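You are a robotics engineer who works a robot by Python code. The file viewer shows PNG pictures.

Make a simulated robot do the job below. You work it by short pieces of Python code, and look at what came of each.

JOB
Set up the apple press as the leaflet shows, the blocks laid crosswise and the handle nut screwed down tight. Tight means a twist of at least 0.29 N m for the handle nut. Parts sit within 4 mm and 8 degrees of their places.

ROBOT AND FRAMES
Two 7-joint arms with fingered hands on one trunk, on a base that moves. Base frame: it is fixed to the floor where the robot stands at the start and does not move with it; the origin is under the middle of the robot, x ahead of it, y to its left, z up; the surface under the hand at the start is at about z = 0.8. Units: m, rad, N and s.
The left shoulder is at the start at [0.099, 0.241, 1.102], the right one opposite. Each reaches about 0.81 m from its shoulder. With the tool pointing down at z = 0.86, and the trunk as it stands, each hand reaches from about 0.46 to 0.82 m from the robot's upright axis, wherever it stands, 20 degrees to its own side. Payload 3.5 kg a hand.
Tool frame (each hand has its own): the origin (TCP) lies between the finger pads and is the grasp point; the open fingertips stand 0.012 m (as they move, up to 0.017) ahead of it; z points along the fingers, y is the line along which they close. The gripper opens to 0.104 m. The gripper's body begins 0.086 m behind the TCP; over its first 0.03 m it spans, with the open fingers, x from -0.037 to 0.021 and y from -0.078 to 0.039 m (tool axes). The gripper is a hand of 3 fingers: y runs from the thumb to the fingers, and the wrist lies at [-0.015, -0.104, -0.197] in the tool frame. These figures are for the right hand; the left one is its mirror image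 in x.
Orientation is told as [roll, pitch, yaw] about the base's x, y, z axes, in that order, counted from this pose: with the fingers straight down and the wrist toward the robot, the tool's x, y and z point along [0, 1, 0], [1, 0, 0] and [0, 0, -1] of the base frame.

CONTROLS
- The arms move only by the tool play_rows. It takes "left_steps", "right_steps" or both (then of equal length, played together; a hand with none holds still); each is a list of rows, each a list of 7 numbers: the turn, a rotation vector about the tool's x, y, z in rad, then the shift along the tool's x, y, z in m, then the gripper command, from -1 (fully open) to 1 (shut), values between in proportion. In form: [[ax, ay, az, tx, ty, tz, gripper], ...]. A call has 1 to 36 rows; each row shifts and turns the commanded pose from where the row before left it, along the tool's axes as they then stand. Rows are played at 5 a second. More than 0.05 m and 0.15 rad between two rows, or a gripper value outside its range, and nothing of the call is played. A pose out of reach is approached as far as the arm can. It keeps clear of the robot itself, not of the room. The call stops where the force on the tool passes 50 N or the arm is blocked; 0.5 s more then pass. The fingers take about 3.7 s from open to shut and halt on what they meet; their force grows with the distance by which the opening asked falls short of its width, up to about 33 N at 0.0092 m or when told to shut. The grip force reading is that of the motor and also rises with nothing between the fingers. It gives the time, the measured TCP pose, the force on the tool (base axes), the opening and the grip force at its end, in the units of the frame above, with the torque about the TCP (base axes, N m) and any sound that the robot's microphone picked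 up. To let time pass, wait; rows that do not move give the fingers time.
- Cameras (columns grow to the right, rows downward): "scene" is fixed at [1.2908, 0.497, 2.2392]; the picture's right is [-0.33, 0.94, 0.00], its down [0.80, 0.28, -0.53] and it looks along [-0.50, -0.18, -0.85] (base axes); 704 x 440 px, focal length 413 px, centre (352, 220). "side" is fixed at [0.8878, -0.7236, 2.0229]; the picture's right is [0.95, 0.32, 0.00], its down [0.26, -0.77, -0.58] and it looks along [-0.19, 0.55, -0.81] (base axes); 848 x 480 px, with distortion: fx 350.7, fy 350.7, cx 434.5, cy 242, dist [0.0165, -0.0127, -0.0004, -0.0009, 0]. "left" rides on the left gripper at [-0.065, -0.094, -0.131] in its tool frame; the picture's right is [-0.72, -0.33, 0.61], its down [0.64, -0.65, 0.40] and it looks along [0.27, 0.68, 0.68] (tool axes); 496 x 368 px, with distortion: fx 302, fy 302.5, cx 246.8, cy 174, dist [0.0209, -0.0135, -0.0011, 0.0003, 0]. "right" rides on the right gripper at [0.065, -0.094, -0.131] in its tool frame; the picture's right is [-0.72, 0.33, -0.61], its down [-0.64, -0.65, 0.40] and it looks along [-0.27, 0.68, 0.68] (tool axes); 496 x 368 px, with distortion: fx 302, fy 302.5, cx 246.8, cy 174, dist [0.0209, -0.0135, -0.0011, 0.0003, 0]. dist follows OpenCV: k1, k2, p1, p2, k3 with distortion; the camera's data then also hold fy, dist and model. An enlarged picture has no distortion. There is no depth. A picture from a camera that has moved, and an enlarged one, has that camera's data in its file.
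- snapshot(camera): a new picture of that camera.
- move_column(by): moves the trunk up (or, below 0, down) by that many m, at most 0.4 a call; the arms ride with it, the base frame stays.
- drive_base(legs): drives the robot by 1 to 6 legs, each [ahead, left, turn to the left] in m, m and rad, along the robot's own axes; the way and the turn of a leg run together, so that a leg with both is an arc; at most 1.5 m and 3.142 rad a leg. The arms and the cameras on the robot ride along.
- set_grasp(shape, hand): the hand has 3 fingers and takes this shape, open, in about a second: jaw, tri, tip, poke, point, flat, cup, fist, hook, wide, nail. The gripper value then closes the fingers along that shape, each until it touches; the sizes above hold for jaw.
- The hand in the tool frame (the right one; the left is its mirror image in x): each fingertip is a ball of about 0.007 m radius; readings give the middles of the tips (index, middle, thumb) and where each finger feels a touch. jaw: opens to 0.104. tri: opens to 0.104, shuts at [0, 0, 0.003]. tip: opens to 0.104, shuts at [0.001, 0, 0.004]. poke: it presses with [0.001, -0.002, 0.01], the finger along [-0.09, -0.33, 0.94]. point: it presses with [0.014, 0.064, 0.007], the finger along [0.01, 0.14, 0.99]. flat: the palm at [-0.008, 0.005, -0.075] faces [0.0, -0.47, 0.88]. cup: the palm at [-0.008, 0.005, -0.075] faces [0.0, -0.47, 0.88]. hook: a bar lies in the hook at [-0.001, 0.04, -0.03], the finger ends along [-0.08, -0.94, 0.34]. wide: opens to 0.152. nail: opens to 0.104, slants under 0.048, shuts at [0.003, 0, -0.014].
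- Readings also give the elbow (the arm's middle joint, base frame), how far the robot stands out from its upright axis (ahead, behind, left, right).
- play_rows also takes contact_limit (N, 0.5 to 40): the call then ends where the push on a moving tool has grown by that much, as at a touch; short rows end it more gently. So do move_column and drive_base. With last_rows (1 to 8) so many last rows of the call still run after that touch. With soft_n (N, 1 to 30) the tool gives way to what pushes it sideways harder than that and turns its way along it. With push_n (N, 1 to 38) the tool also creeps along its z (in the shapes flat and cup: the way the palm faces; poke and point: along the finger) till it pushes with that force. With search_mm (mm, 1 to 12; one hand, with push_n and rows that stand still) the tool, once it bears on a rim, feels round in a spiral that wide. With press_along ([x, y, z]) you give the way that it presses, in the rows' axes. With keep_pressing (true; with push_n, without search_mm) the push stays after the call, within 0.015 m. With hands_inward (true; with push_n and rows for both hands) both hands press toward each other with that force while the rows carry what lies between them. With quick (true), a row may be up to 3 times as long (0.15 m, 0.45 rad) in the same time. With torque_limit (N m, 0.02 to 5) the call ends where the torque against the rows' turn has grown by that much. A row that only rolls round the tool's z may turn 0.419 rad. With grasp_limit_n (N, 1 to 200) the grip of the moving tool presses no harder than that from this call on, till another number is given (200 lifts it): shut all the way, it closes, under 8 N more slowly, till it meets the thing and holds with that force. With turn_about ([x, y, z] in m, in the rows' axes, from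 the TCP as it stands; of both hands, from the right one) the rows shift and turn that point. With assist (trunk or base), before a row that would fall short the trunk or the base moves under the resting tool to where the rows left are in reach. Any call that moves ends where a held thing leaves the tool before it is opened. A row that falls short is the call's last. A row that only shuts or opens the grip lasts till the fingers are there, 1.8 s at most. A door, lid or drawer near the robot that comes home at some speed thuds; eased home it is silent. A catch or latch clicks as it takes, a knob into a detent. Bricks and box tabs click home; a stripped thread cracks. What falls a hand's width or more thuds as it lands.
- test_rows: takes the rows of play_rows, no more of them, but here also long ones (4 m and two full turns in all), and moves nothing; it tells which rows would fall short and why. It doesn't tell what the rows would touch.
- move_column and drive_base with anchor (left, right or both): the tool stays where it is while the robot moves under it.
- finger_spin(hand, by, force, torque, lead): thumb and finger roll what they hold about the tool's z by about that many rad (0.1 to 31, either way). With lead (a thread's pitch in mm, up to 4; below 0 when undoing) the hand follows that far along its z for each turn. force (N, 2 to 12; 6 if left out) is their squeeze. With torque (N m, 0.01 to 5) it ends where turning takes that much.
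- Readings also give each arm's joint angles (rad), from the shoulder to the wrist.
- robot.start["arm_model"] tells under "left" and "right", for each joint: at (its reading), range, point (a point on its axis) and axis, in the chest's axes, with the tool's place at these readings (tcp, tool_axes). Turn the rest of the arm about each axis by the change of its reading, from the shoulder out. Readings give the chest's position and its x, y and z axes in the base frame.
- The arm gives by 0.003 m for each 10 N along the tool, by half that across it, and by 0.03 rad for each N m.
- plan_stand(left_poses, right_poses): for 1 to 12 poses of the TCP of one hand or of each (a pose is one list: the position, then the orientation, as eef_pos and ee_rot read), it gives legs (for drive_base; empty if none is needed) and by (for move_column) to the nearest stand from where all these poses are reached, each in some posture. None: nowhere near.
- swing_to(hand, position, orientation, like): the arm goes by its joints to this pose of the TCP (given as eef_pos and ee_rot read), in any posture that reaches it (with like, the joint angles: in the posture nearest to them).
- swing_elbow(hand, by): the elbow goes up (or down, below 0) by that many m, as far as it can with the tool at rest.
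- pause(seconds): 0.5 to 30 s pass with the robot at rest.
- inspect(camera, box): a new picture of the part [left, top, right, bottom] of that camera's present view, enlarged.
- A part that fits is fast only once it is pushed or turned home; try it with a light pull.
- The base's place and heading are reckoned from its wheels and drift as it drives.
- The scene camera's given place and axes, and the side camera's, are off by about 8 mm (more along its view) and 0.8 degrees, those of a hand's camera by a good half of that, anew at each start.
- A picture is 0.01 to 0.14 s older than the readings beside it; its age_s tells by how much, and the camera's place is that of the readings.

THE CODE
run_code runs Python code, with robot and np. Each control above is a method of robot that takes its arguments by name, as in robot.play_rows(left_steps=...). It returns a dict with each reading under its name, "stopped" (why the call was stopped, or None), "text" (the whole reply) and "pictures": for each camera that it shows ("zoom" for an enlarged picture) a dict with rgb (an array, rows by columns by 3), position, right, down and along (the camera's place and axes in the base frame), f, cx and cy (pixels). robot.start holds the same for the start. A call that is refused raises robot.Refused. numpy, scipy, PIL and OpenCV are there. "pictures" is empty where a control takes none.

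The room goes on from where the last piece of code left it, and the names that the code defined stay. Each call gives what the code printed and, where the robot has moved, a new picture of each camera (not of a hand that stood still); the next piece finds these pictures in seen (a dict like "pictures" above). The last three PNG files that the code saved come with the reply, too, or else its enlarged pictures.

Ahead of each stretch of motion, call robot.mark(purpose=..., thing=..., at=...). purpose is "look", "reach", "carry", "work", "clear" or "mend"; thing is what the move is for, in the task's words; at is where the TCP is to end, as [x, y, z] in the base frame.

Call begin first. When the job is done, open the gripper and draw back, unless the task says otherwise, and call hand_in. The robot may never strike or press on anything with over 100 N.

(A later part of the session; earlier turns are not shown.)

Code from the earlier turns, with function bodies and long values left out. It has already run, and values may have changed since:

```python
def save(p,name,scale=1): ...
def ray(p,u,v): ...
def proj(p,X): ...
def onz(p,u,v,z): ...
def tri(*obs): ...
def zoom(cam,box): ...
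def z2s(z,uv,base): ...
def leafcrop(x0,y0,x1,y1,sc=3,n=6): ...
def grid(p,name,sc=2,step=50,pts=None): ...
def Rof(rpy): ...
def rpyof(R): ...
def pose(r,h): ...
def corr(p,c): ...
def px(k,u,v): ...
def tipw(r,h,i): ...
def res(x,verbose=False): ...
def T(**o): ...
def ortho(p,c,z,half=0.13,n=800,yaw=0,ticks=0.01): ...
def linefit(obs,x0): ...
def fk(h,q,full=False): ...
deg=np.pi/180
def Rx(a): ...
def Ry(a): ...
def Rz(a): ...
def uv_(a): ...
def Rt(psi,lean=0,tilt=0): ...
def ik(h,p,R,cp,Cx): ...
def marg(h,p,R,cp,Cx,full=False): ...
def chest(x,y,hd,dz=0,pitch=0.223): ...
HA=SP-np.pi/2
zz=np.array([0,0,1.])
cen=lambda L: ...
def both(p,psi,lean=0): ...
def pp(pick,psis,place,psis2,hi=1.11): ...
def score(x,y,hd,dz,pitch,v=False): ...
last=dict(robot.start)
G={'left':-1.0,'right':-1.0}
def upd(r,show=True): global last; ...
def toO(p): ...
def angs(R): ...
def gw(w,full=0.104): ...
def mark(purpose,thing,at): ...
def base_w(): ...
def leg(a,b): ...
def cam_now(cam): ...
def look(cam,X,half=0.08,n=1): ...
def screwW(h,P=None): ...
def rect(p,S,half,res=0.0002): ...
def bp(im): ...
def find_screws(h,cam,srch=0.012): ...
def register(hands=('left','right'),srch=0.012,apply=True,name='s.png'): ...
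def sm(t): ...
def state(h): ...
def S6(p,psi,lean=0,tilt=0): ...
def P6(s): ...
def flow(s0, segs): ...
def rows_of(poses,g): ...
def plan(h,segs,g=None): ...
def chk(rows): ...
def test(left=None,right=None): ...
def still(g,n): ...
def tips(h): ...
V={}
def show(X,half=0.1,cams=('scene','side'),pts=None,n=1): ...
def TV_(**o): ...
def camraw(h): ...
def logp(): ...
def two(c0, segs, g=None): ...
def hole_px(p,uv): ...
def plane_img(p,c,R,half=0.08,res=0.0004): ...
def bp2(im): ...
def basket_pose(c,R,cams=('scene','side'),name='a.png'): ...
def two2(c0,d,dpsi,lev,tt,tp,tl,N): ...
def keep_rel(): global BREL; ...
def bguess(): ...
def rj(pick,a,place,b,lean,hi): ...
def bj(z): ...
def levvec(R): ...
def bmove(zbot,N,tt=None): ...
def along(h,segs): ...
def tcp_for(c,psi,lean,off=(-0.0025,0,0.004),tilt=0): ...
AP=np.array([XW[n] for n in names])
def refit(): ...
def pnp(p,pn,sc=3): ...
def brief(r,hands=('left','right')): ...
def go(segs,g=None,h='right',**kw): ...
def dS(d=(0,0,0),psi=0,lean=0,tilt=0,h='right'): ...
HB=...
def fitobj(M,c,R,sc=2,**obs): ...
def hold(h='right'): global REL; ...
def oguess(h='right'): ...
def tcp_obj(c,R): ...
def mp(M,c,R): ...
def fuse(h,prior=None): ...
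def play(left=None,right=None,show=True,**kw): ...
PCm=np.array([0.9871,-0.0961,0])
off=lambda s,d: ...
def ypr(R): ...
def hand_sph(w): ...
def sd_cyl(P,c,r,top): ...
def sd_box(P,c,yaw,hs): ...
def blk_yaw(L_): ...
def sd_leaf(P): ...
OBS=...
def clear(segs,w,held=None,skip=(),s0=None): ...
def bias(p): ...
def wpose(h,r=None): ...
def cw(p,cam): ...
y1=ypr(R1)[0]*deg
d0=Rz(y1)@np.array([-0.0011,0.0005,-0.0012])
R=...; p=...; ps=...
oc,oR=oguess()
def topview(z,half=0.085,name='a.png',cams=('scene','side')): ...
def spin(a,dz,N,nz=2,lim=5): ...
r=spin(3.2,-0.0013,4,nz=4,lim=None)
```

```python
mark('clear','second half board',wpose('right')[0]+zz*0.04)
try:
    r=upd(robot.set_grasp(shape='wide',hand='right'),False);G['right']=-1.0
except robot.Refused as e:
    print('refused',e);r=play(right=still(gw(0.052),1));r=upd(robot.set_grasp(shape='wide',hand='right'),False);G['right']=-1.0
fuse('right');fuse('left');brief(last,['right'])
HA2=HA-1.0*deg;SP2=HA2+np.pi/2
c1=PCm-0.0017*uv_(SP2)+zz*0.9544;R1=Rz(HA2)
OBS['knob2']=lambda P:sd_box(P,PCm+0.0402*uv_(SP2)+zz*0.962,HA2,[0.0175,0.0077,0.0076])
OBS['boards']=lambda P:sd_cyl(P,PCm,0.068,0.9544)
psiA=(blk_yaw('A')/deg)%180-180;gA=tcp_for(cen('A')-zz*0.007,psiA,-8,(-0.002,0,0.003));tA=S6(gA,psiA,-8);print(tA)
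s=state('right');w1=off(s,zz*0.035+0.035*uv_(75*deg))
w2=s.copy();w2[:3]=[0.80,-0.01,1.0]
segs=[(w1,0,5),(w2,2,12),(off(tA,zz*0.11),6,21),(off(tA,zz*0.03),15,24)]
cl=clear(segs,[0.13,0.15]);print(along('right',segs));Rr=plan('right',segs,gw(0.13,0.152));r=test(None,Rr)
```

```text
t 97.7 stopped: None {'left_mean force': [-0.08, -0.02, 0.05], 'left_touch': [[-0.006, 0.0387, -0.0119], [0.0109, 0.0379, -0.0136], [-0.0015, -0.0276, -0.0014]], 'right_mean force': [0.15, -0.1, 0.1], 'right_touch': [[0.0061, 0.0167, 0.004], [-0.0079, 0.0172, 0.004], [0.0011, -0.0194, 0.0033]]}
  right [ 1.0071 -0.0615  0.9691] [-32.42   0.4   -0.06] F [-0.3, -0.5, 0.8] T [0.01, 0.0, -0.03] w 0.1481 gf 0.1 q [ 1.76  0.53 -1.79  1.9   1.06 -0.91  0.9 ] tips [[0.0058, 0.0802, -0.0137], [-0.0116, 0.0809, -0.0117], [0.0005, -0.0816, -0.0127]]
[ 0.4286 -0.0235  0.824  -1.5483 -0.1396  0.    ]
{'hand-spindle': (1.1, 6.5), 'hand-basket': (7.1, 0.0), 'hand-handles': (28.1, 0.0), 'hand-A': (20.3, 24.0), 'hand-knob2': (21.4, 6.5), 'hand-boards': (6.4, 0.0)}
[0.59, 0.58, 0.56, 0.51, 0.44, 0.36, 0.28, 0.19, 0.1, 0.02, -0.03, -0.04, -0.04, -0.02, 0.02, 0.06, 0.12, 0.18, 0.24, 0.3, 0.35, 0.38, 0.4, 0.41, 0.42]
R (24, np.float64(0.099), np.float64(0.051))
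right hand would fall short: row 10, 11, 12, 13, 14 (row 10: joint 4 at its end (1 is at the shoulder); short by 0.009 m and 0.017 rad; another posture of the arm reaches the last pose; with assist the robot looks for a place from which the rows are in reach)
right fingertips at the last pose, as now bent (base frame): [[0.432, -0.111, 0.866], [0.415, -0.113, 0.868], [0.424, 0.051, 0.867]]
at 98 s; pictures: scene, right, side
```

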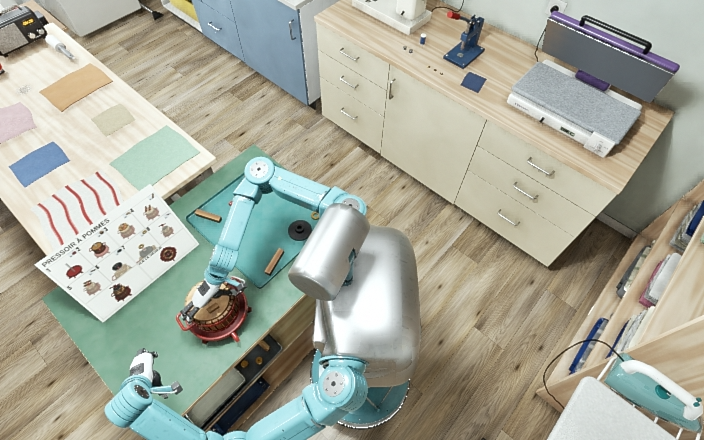

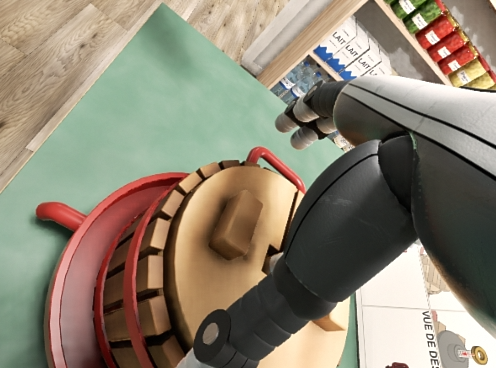

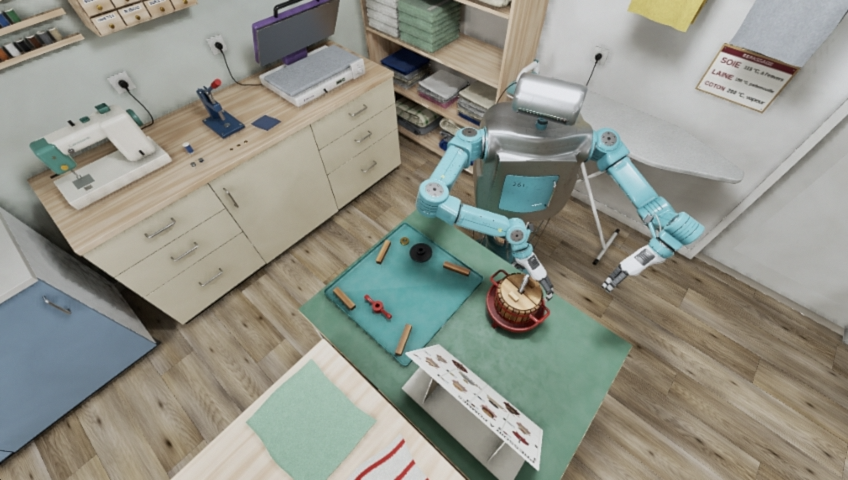

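```python
def run(segs,w,g=None,held=None,skip=(),minc=0.005,ign=(),purpose=None,**kw):
    cl=clear(segs,w,held,skip);a=along('right',segs);Rr=plan('right',segs,g);c=chk(Rr);print('margin',min(a),c)
    t=robot.test_rows(right_steps=Rr);ok='every row is in reach' in t
    if not ok: print(t['text'])
    bad={k:v for k,v in cl.items() if v<minc and k not in ign}
    if bad or not ok or c[1]>0.15 or c[2]>0.05: print('NOT RUN',bad);return None
    if purpose: mark(*purpose)
    return play(right=Rr,**kw)
s=state('right');w1=off(s,zz*0.115+0.012*uv_(75*deg))
w2=s.copy();w2[:3]=[0.70,-0.15,1.04];w2[3]=-55*deg
segs=[(w1,0,7),(w2,4,18),(off(tA,zz*0.11),10,23),(off(tA,zz*0.03),17,26)]
r=run(segs,[0.13,0.15],gw(0.13,0.152),purpose=('reach','first block',gA))
if r:
    register(('right',),apply=False,name=None)
    V['right']=look('right',cen('A'),0.12);grid(V['right'],'c.png',2,pts=np.vstack([AP,tips('right')]))
    topview(0.9544)
```

```text
{'hand-spindle': (4.1, 0.0), 'hand-basket': (7.1, 0.0), 'hand-handles': (28.1, 0.0), 'hand-A': (20.3, 26.0), 'hand-boards': (6.4, 0.0)}
margin 0.22 (26, np.float64(0.094), np.float64(0.0554))
NOT RUN {'hand-spindle': np.float64(0.004121692466429454)}
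at 98 s; pictures: scene, side
```

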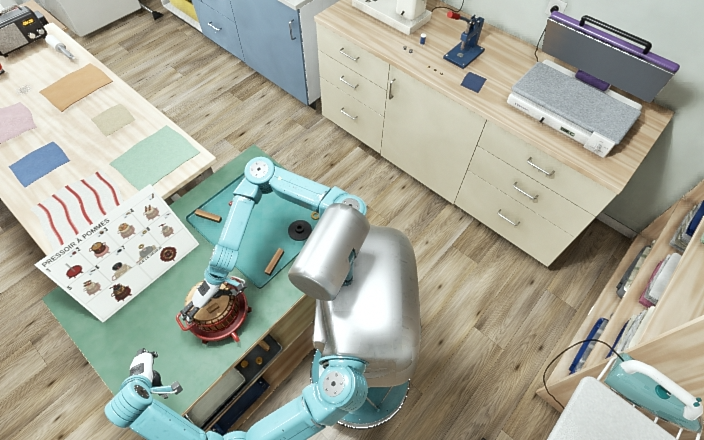

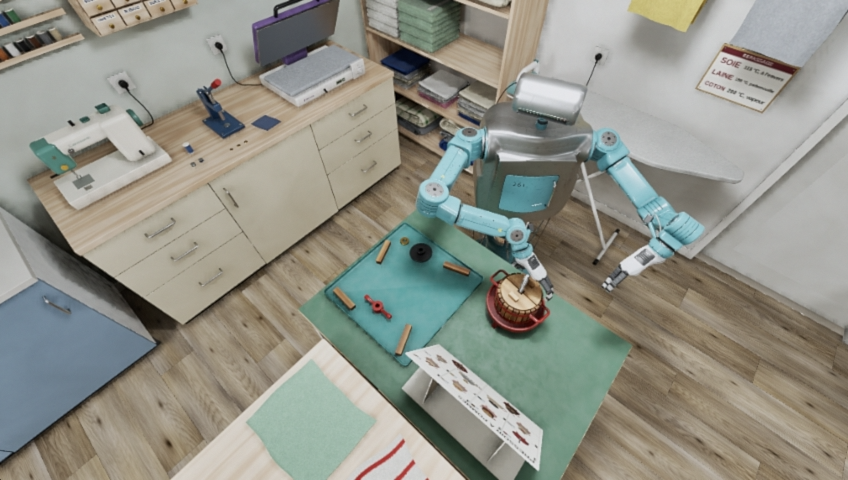

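```python
segs=[(w1,0,7),(w2,4,19),(off(tA,zz*0.11),12,26),(off(tA,zz*0.03),20,29)]
r=run(segs,[0.13,0.15],gw(0.13,0.152),minc=0.004,purpose=('reach','first block',gA))
if r:
    register(('right',),apply=False,name=None)
    V['right']=look('right',cen('A'),0.12);grid(V['right'],'c.png',2,pts=np.vstack([AP,tips('right')]))
    topview(0.9544)
```

```text
{'hand-spindle': (4.1, 0.0), 'hand-basket': (7.1, 0.0), 'hand-handles': (28.1, 0.0), 'hand-A': (20.3, 29.0), 'hand-boards': (6.4, 0.0)}
margin 0.24 (29, np.float64(0.078), np.float64(0.0455))
t 104.2 stopped: None {}
  right [ 0.4329 -0.0253  0.8549] [-88.49  -8.31  -0.29] F [0.3, -0.5, 0.1] T [0.03, 0.05, 0.0] w 0.1304 gf 0.0 q [ 1.92  2.18 -2.25  2.09  0.7  -0.69  0.57] tips [[0.0059, 0.0724, -0.0047], [-0.0107, 0.0721, -0.0042], [-0.0006, -0.0714, -0.0063]]
right {'side': 3} seen minus reckoned (mm) [-1.6  1.6  0.1]
at 104 s; pictures: scene, right, side, c.png, a.png
```

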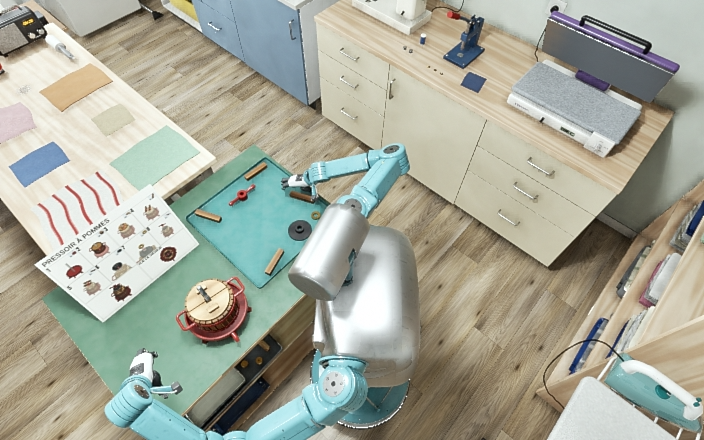

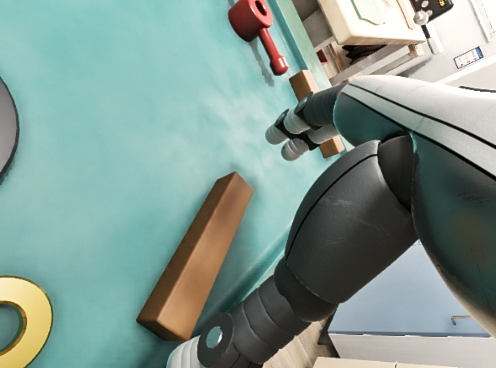

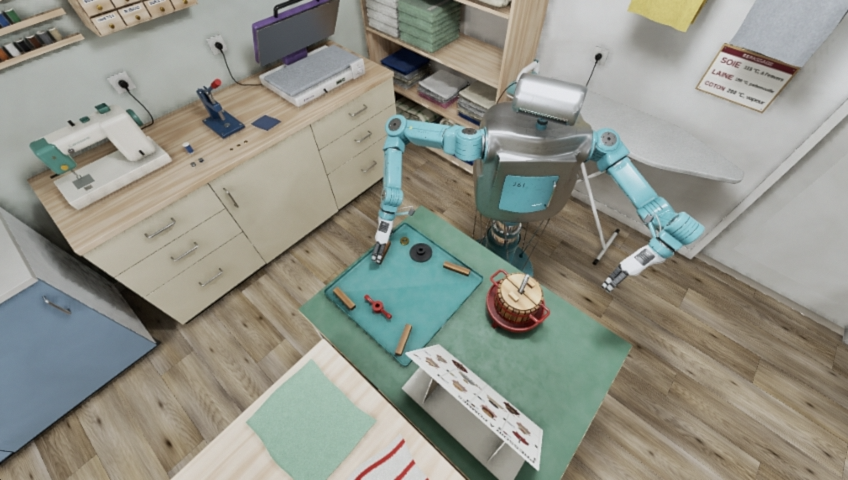

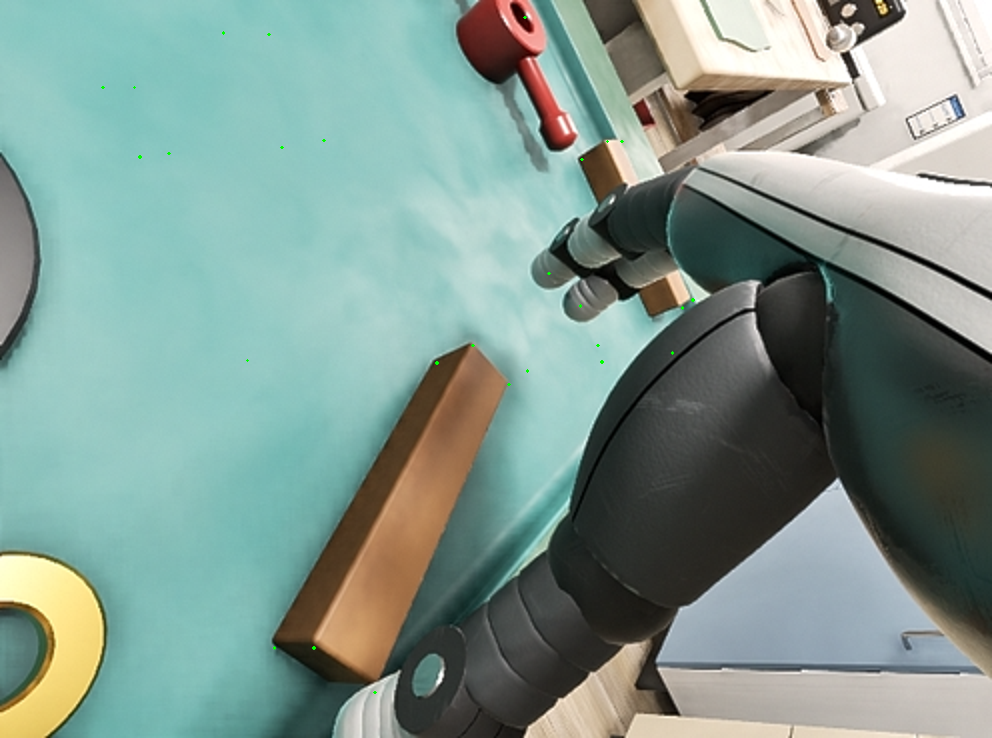

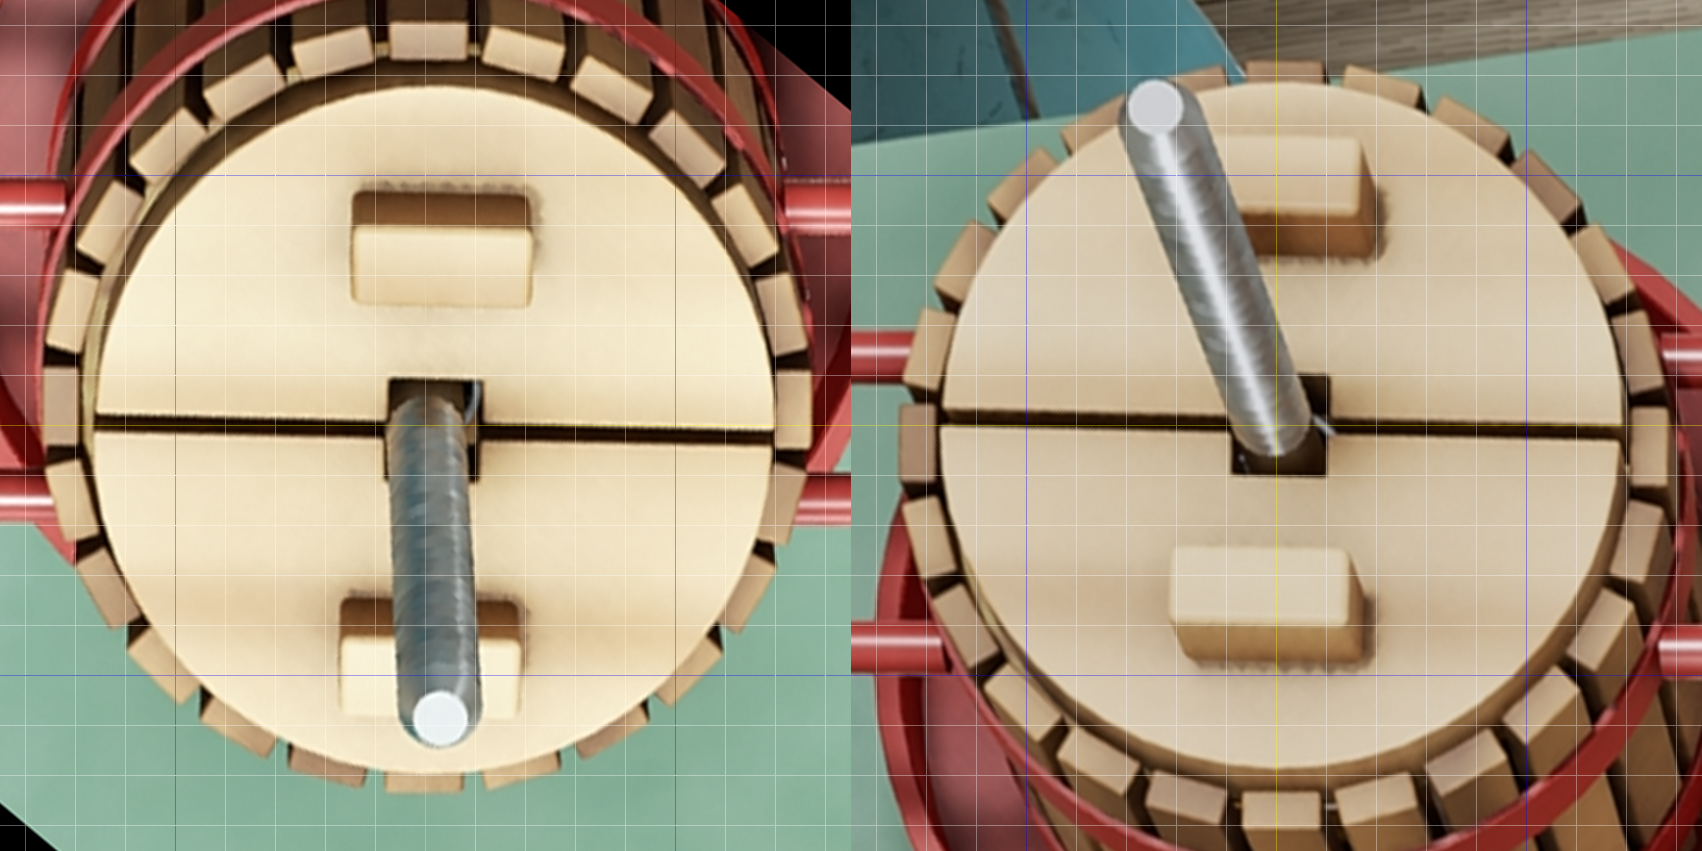

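```python
BM={f'{a}{b}{c}':[0.0545*sa,0.0105*sb,0 if c=='t' else -0.0197] for a,sa in(('f',1),('r',-1)) for b,sb in(('l',1),('r',-1)) for c in 'tb'}  # f: finger end, l: hand's left
BP=np.array([[x,y,z] for x in np.linspace(-.0545,.0545,23) for y in(-.0105,.0105) for z in(0,-.0197)])
OBS['knob1']=lambda P:sd_box(P,PCm+Rz(HA)@[0.0004,-0.0405,0.962],HA-1.2*deg,[0.0177,0.0077,0.0076])
OBS['knob2']=lambda P:sd_box(P,PCm+Rz(HA)@[0.0027,0.0395,0.962],HA-1.4*deg,[0.0177,0.0077,0.0076])
t=off(tA,[0.0006,-0.001,-0.001])
r=go([(off(t,zz*0.016),0,4),(t,2,6)])
if np.linalg.norm(r['right_contact_force'])<2.5:
    r=play(right=still(1,1),grasp_limit_n=10)
oc,oR=cen('A'),Rz(psiA*deg)
show(oc,0.1,cams=('scene','right'),pts=np.vstack([mp(BM,oc,oR),tips('right')]))
```

```text
t 105.9 stopped: None {}
  right [ 0.4288 -0.025   0.8233] [-88.51  -7.96   0.4 ] F [-0.5, -1.0, 0.2] T [-0.01, -0.02, 0.02] w 0.1304 gf 0.1 q [ 1.98  2.15 -2.37  2.01  0.64 -0.62  0.61] tips [[0.0059, 0.0724, -0.0047], [-0.0107, 0.0721, -0.0042], [-0.0006, -0.0714, -0.0063]]
t 107.9 stopped: None {'left_mean force': [0.05, -0.02, -0.11], 'right_mean force': [0.16, 0.15, 0.94], 'right_touch': [[0.0074, 0.0523, -0.003], [-0.0109, 0.0514, 0.0042], [-0.0005, -0.0578, -0.0007]]}
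  right [ 0.429  -0.0251  0.8244] [-88.55  -7.96   0.52] F [1.8, -0.3, 3.3] T [0.17, -0.01, 0.02] w 0.1046 gf 10.2 q [ 1.97  2.15 -2.37  2.01  0.65 -0.62  0.61] tips [[0.0066, 0.0588, 0.0036], [-0.0114, 0.0568, 0.0037], [-0.0013, -0.0636, 0.0004]]
at 108 s; pictures: scene, right, side, a.png, b.png
```

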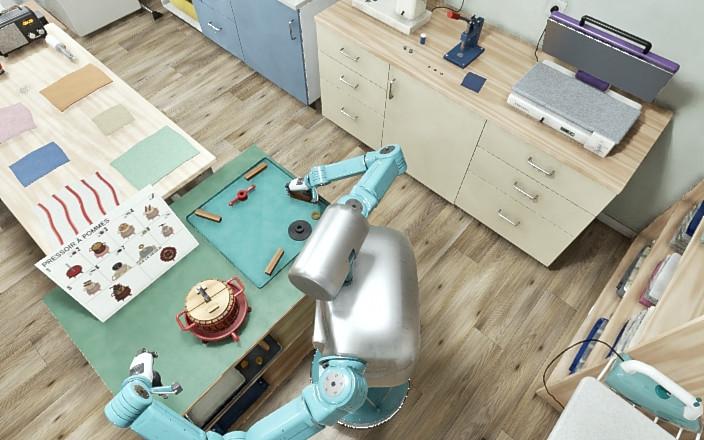

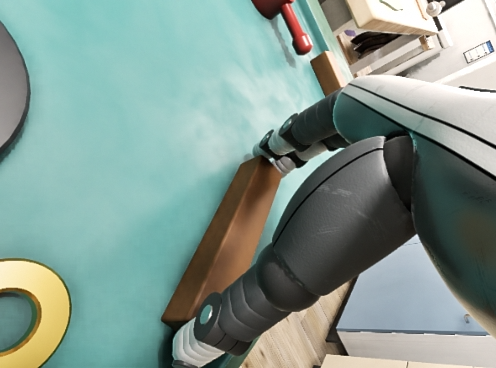

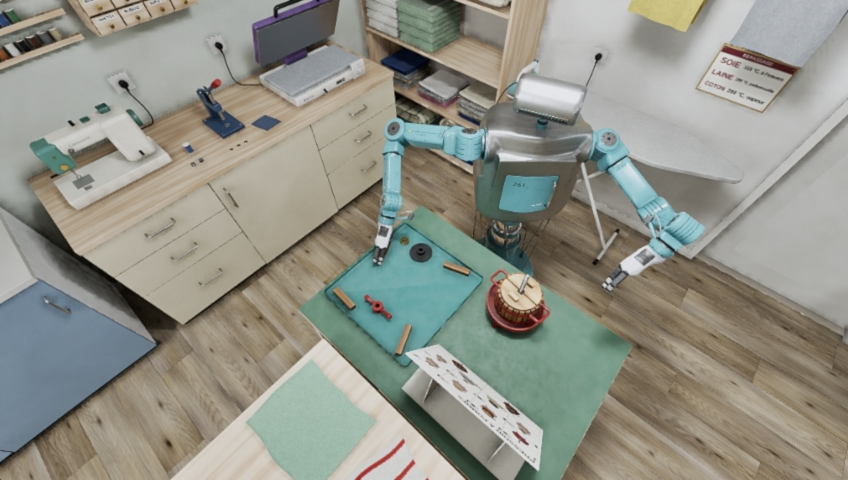

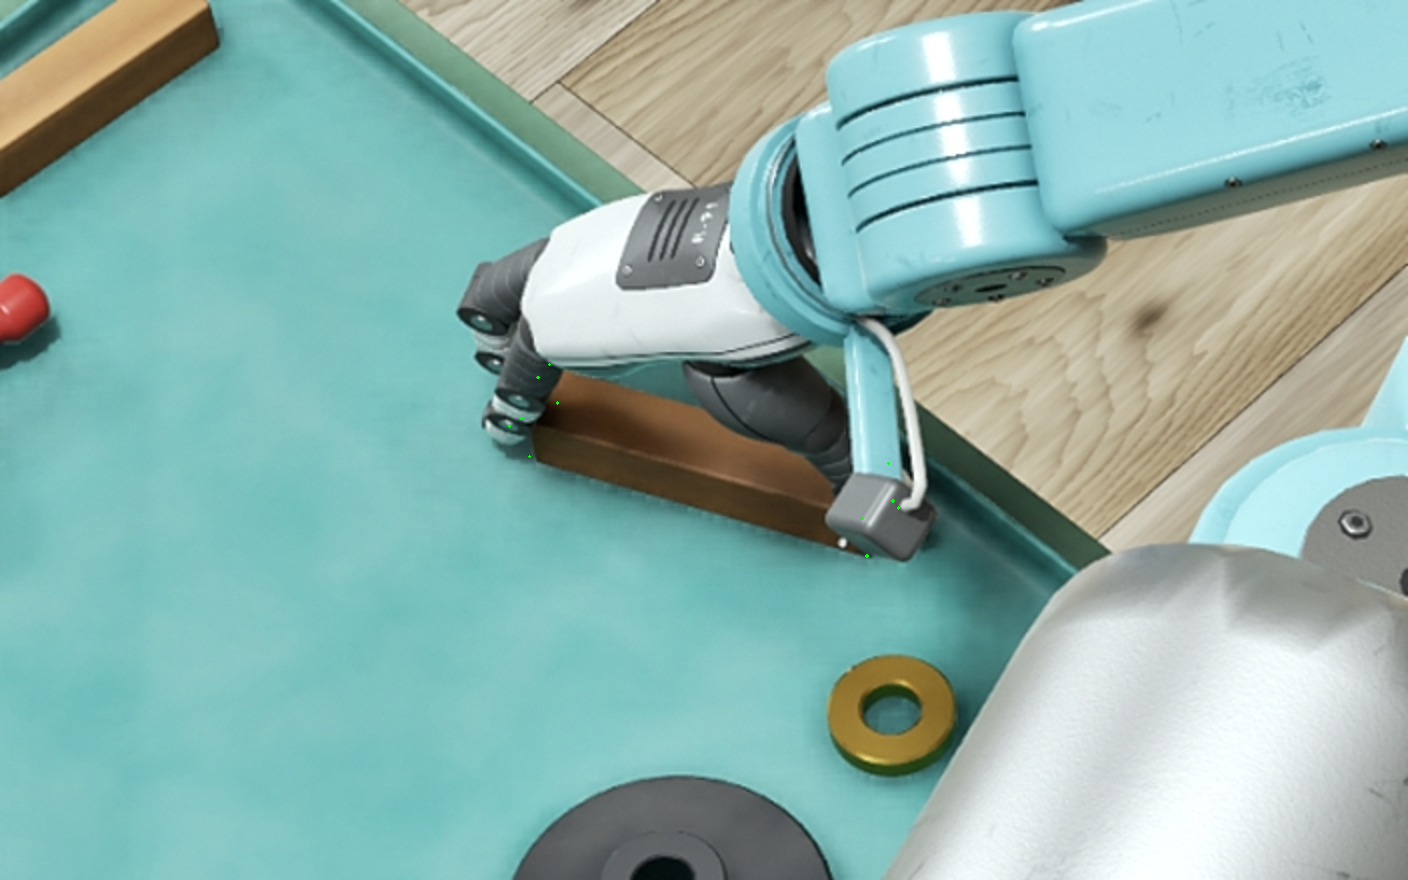

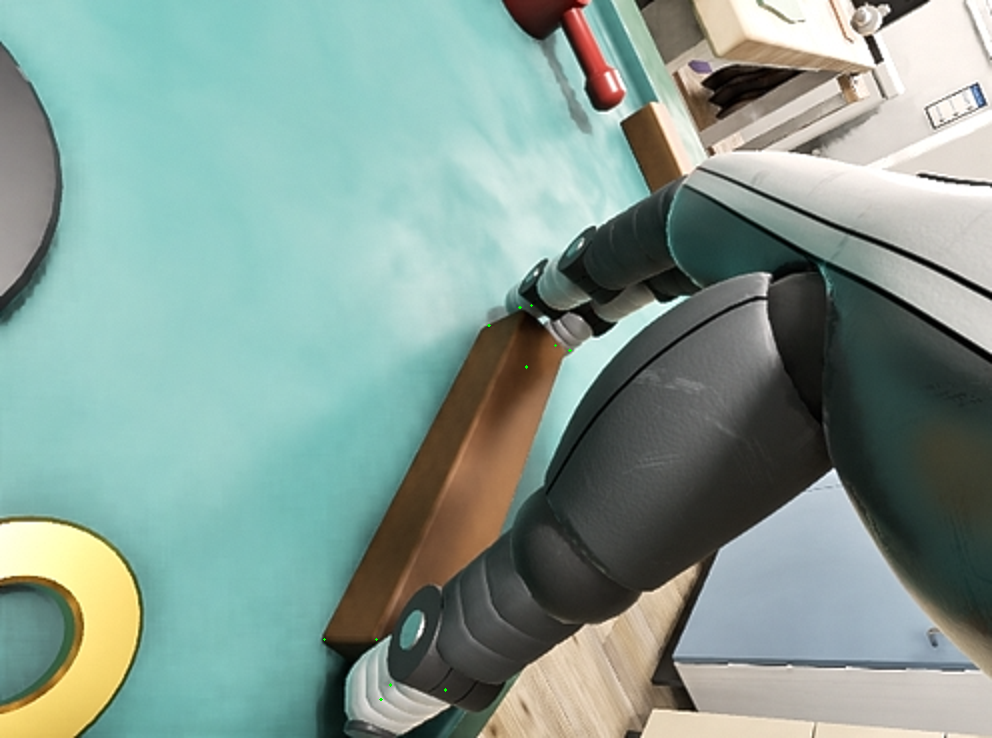

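```python
oc=cen('A')-0.0025*oR[:,0];hold()
PLACE1=PCm+Rz(HA)@[0.0315,-0.0008,0.9544+0.0197];RL=Rz(HA-1.2*deg-np.pi/2)
fin=tcp_obj(PLACE1,RL)
mark('carry','first block',fin[:3])
r=go([(dS([0,-0.01,0.05]),0,5)])
oc,oR=oguess()
show(oc,0.1,cams=('scene','right'),pts=np.vstack([mp(BM,oc,oR),tips('right')]))
```

```text
t 109.2 stopped: None {'right_touch': [[0.0066, 0.0511, -0.0026], [-0.0109, 0.0529, 0.0041], [0.0003, -0.0579, -0.0011]]}
  right [ 0.4283 -0.0345  0.8745] [-88.47  -8.02   0.29] F [0.8, -0.3, -0.4] T [0.02, 0.0, -0.01] w 0.0981 gf 10.0 q [ 1.87  2.16 -2.14  2.09  0.81 -0.71  0.52] tips [[0.0055, 0.0588, 0.0017], [-0.0107, 0.0574, 0.0042], [0.0005, -0.0628, -0.0011]]
at 109 s; pictures: scene, right, side, a.png, b.png
```

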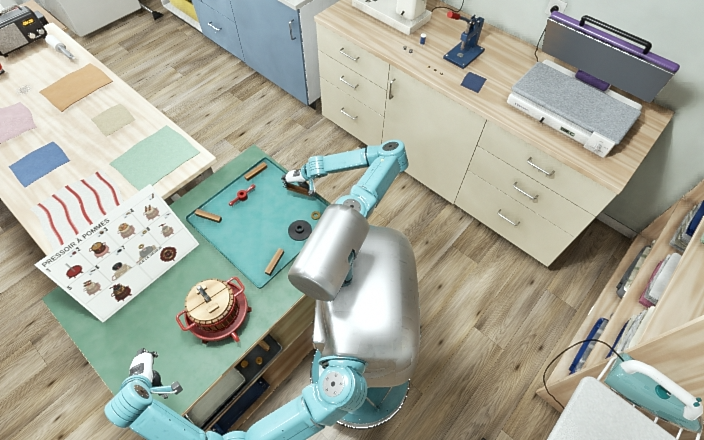

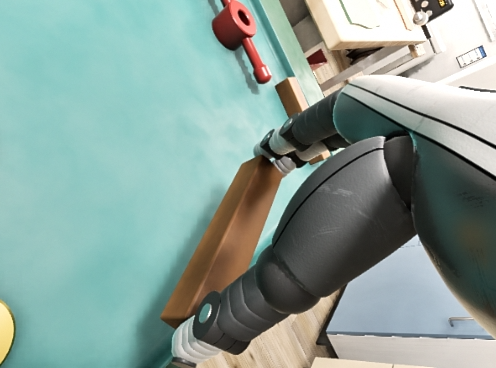

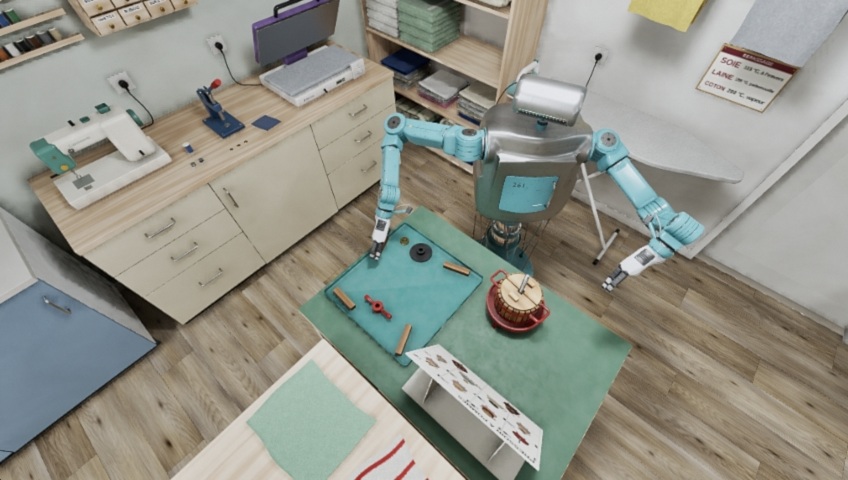

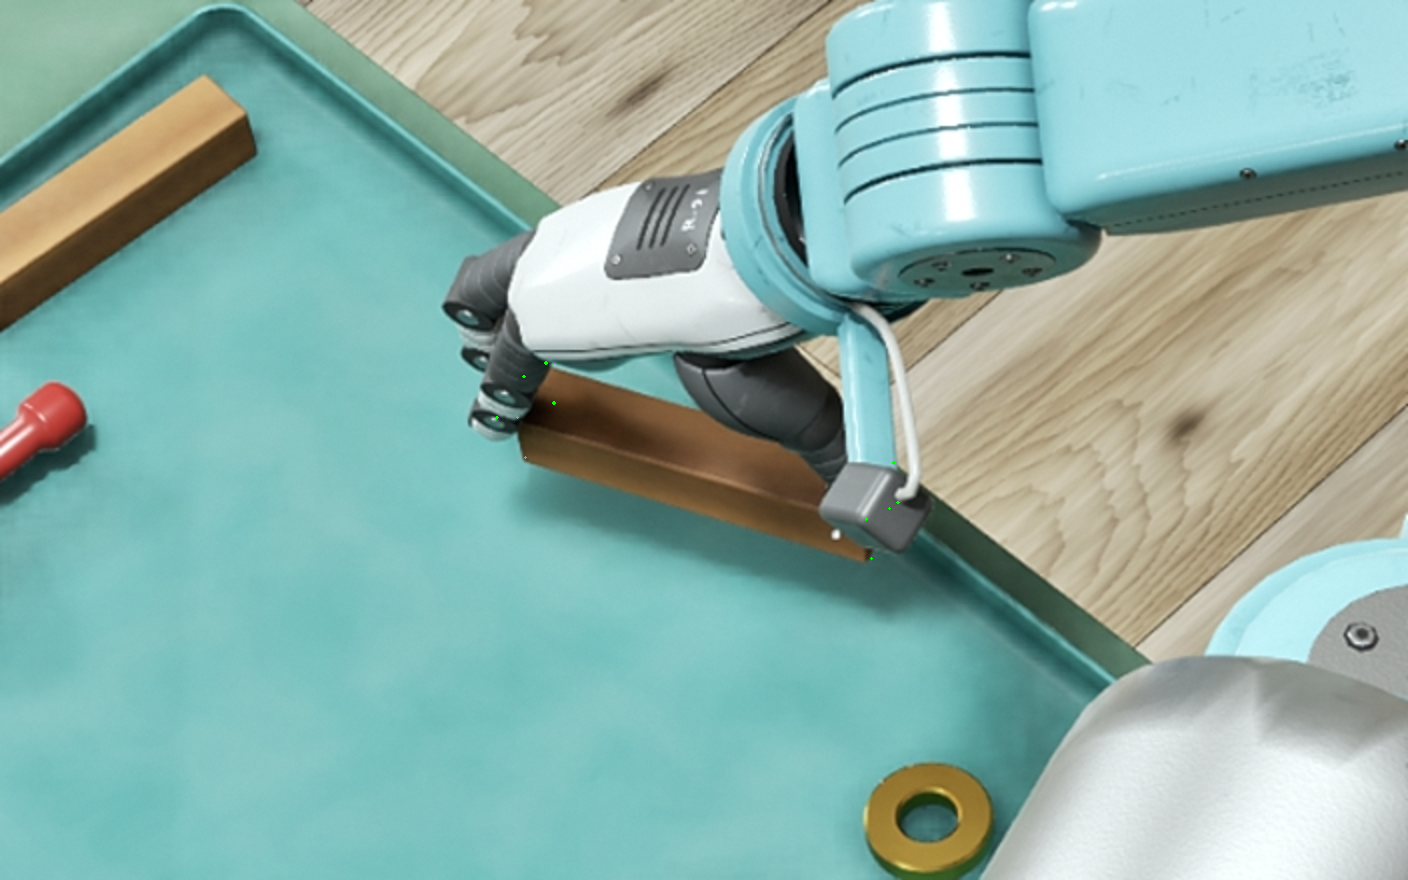

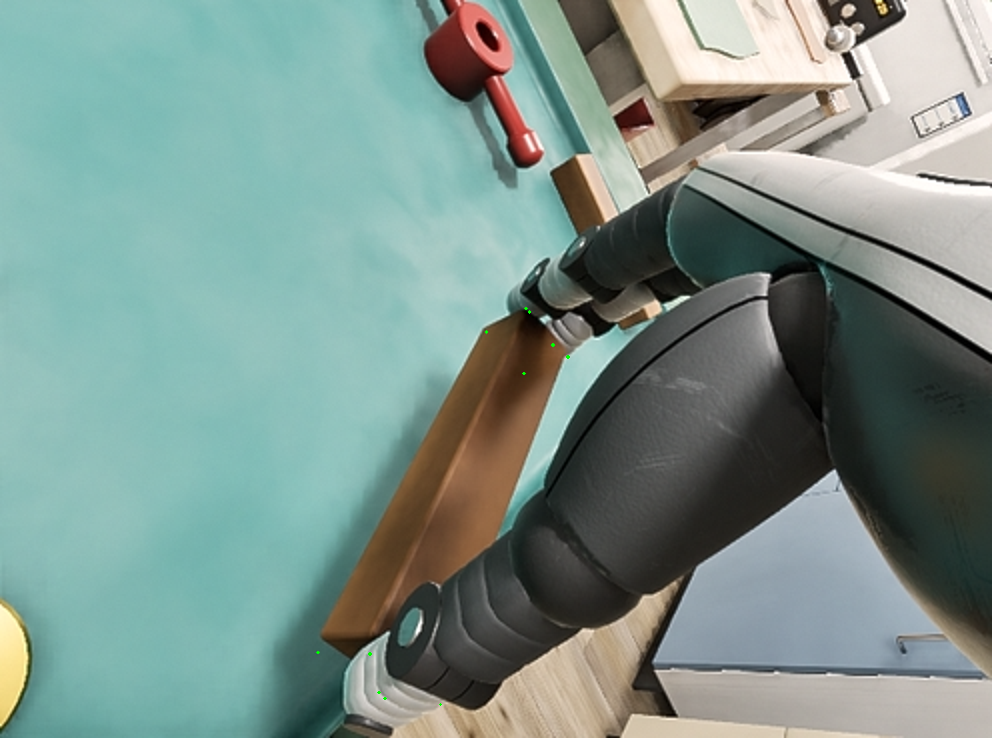

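```python
del OBS['A']
oc=oc+0.001*oR[:,0];hold();fin=tcp_obj(PLACE1,RL)
s=state('right')
w1=s.copy();w1[:3]=[0.52,-0.20,1.095]
w2=fin.copy();w2[:3]=fin[:3]+0.012*uv_(HA);w2[2]=1.095
w15=w2.copy();w15[1]=-0.2;w15[3]=s[3]
segs=[(w1,0,13),(w15,4,24),(w2,14,25),(off(fin,0.004*uv_(HA)+zz*0.022),24,31)]
print(along('right',segs))
r=run(segs,0.109,held=BP,minc=0.005)
if r:
    oc,oR=oguess()
    show(oc,0.075,cams=('scene','side','left'),pts=mp(BM,oc,oR))
```

```text
[0.41, 0.41, 0.4, 0.39, 0.39, 0.39, 0.39, 0.4, 0.42, 0.45, 0.49, 0.54, 0.59, 0.58, 0.58, 0.59, 0.55, 0.55, 0.54, 0.43, 0.42, 0.41, 0.34, 0.29, 0.27, 0.27, 0.28, 0.29, 0.3, 0.3, 0.32, 0.32]
{'hand-spindle': (26.1, 31.0), 'obj-spindle': (17.0, 31.0), 'hand-basket': (28.8, 31.0), 'obj-basket': (25.4, 31.0), 'hand-knob1': (19.8, 31.0), 'obj-knob1': (9.1, 31.0), 'hand-knob2': (21.8, 31.0), 'obj-knob2': (8.7, 31.0), 'hand-boards': (27.0, 31.0), 'obj-boards': (22.0, 31.0)}
margin 0.27 (31, np.float64(0.077), np.float64(0.046))
t 115.9 stopped: None {'right_touch': [[0.0069, 0.0521, -0.004], [-0.0127, 0.0516, 0.005], [0.0011, -0.0578, -0.0016]]}
  right [ 1.0124 -0.121   0.994 ] [-120.83   -7.73    0.35] F [-0.1, 0.1, -0.5] T [-0.02, 0.04, 0.01] w 0.1053 gf 10.1 q [ 1.79 -0.03 -1.78  1.18  1.23 -1.81  1.99] tips [[0.0059, 0.058, 0.003], [-0.0126, 0.0569, 0.0042], [-0.0001, -0.0644, 0.0004]]
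at 116 s; pictures: scene, right, side, a.png, b.png, c.png
```

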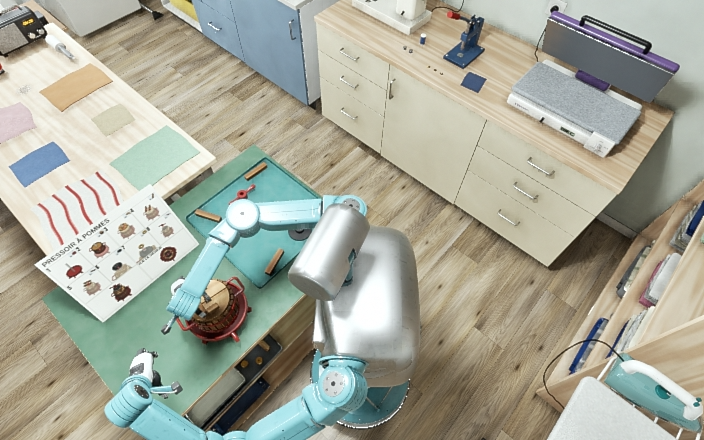

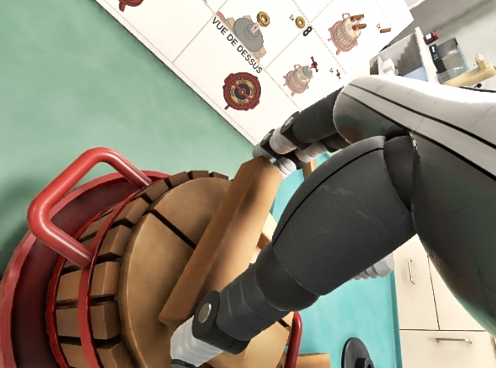

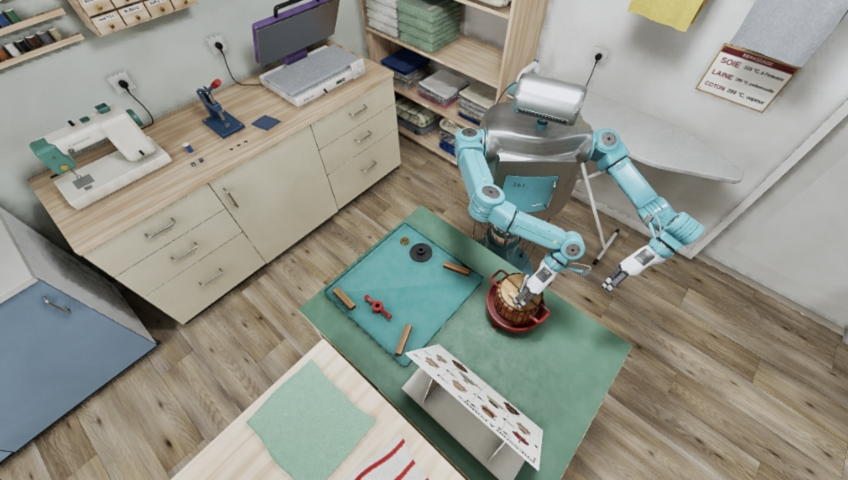

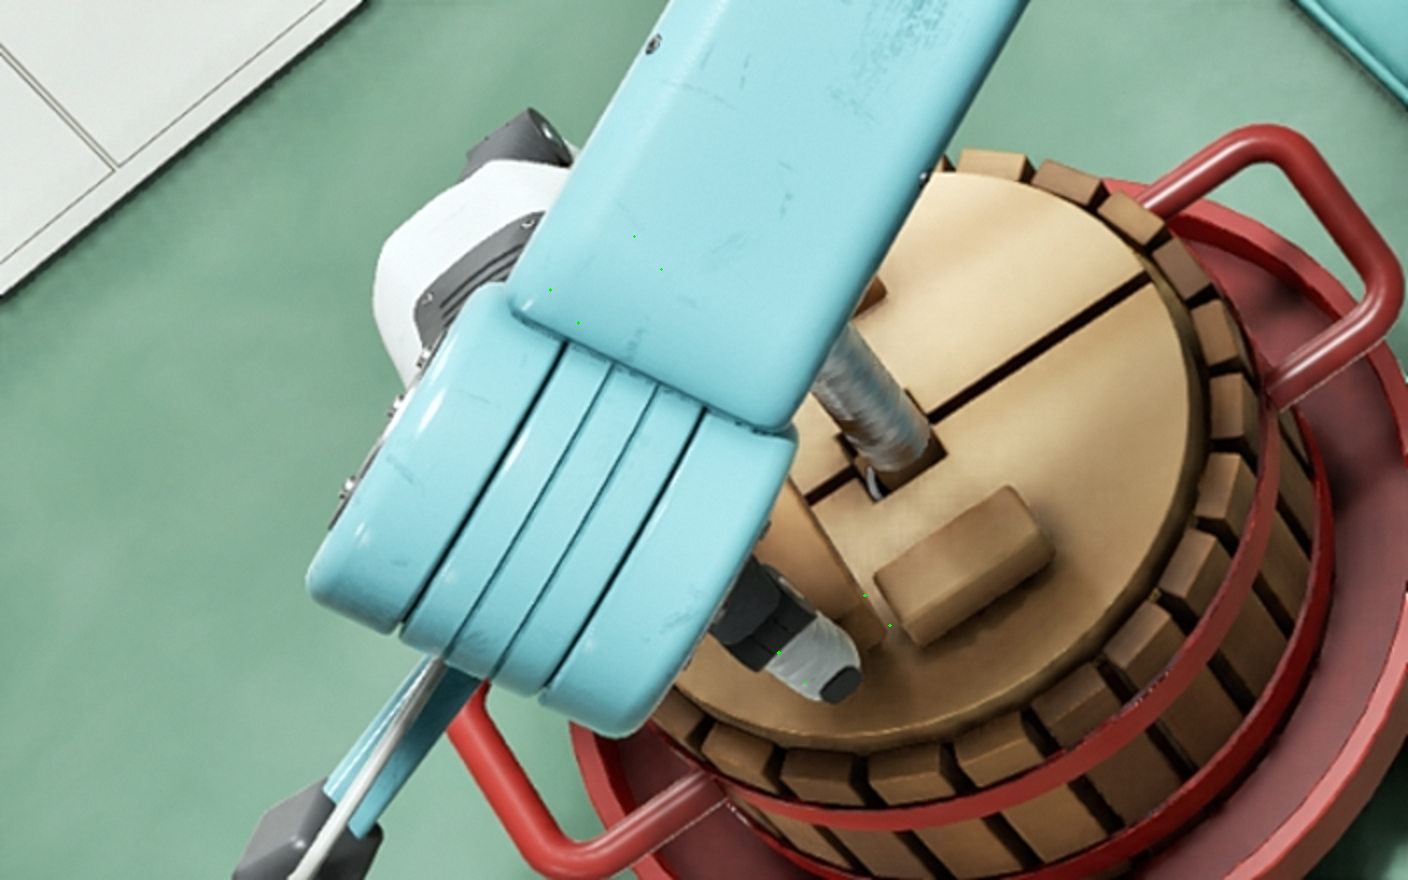

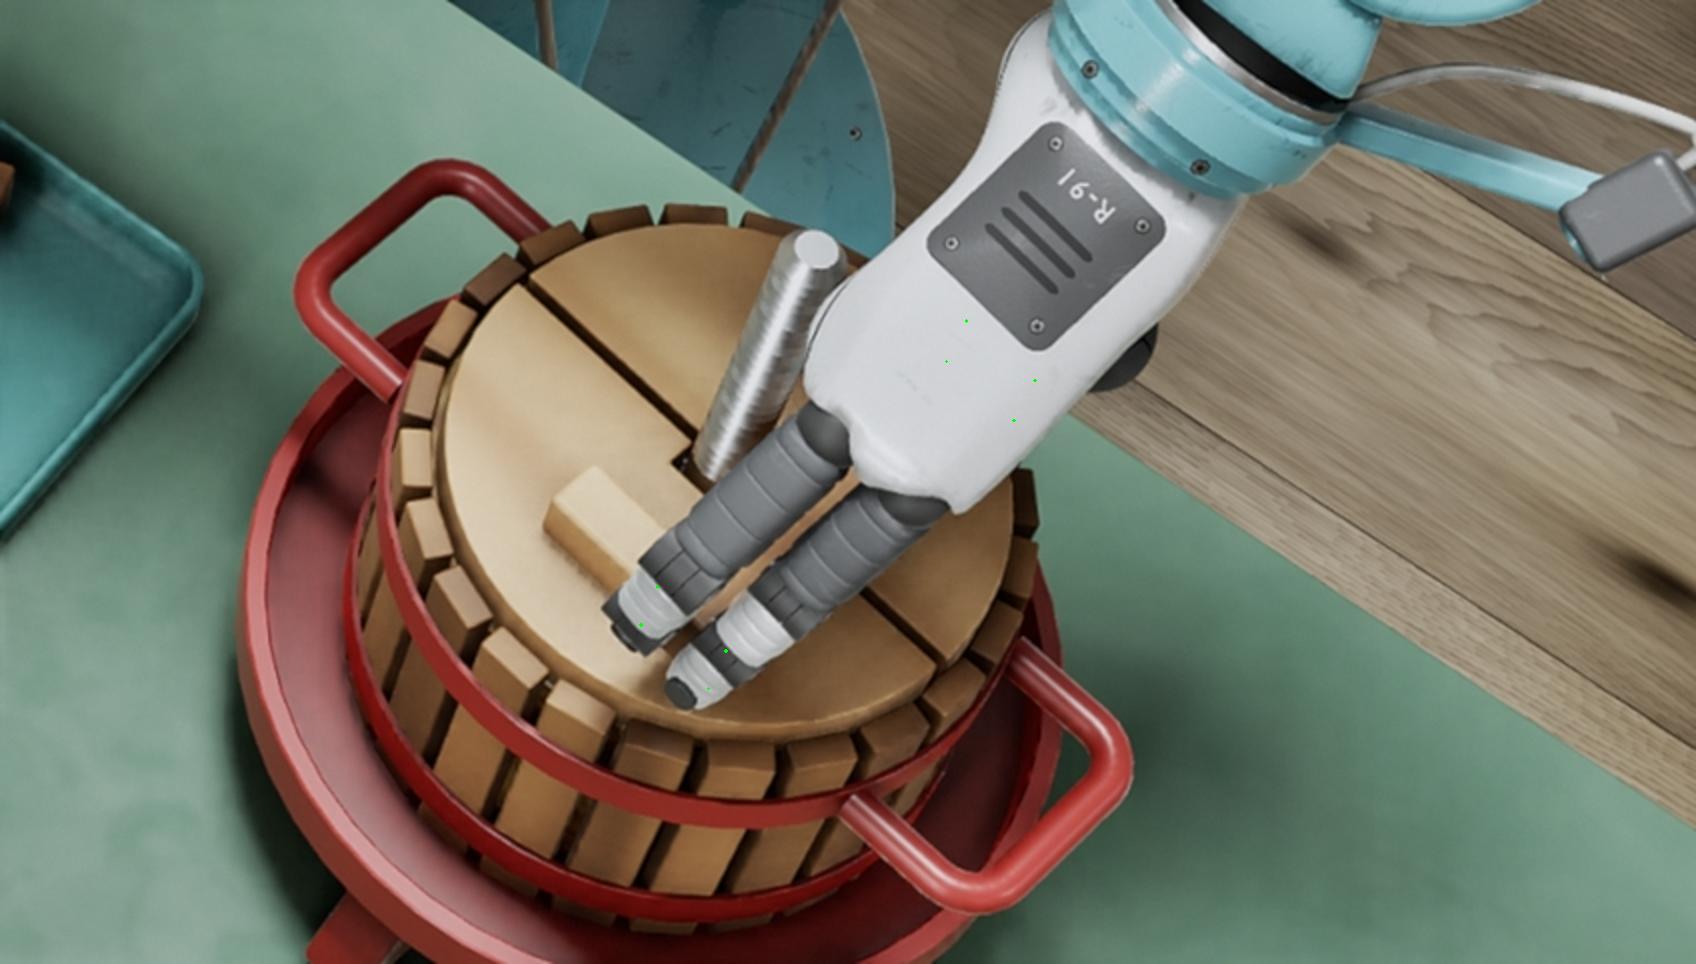

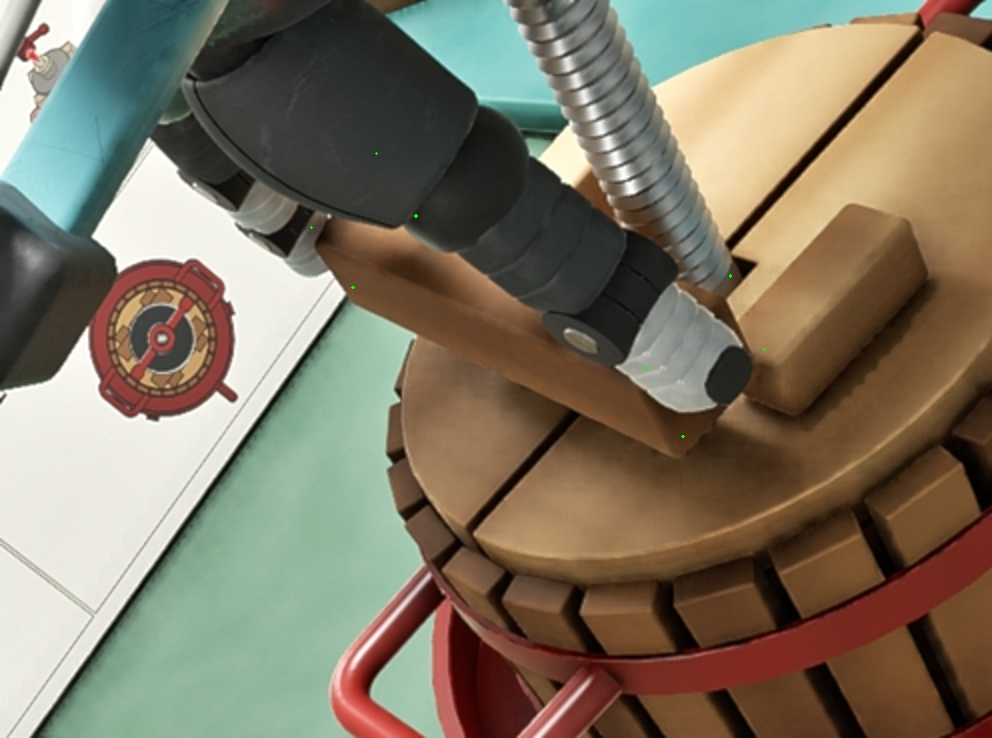

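```python
register(('right',),apply=False,name=None)
c1=PCm+Rz(HA)@[0.0012,-0.002,0.9544];R1=Rz(HA-1.2*deg);c2=PCm+Rz(HA)@[0.0017,0.0012,0.9544];R2=Rz(HA-1.4*deg+np.pi)
BRD=np.vstack([mp(HB,c1,R1),mp(HB,c2,R2)])
show(oc-zz*0.02,0.1,cams=('right','left'),pts=np.vstack([mp(BM,oc,oR),BRD]),n=3)
```

```text
right {'side': 4} seen minus reckoned (mm) [0.  0.8 0.5]
at 116 s; pictures: a.png, b.png
```

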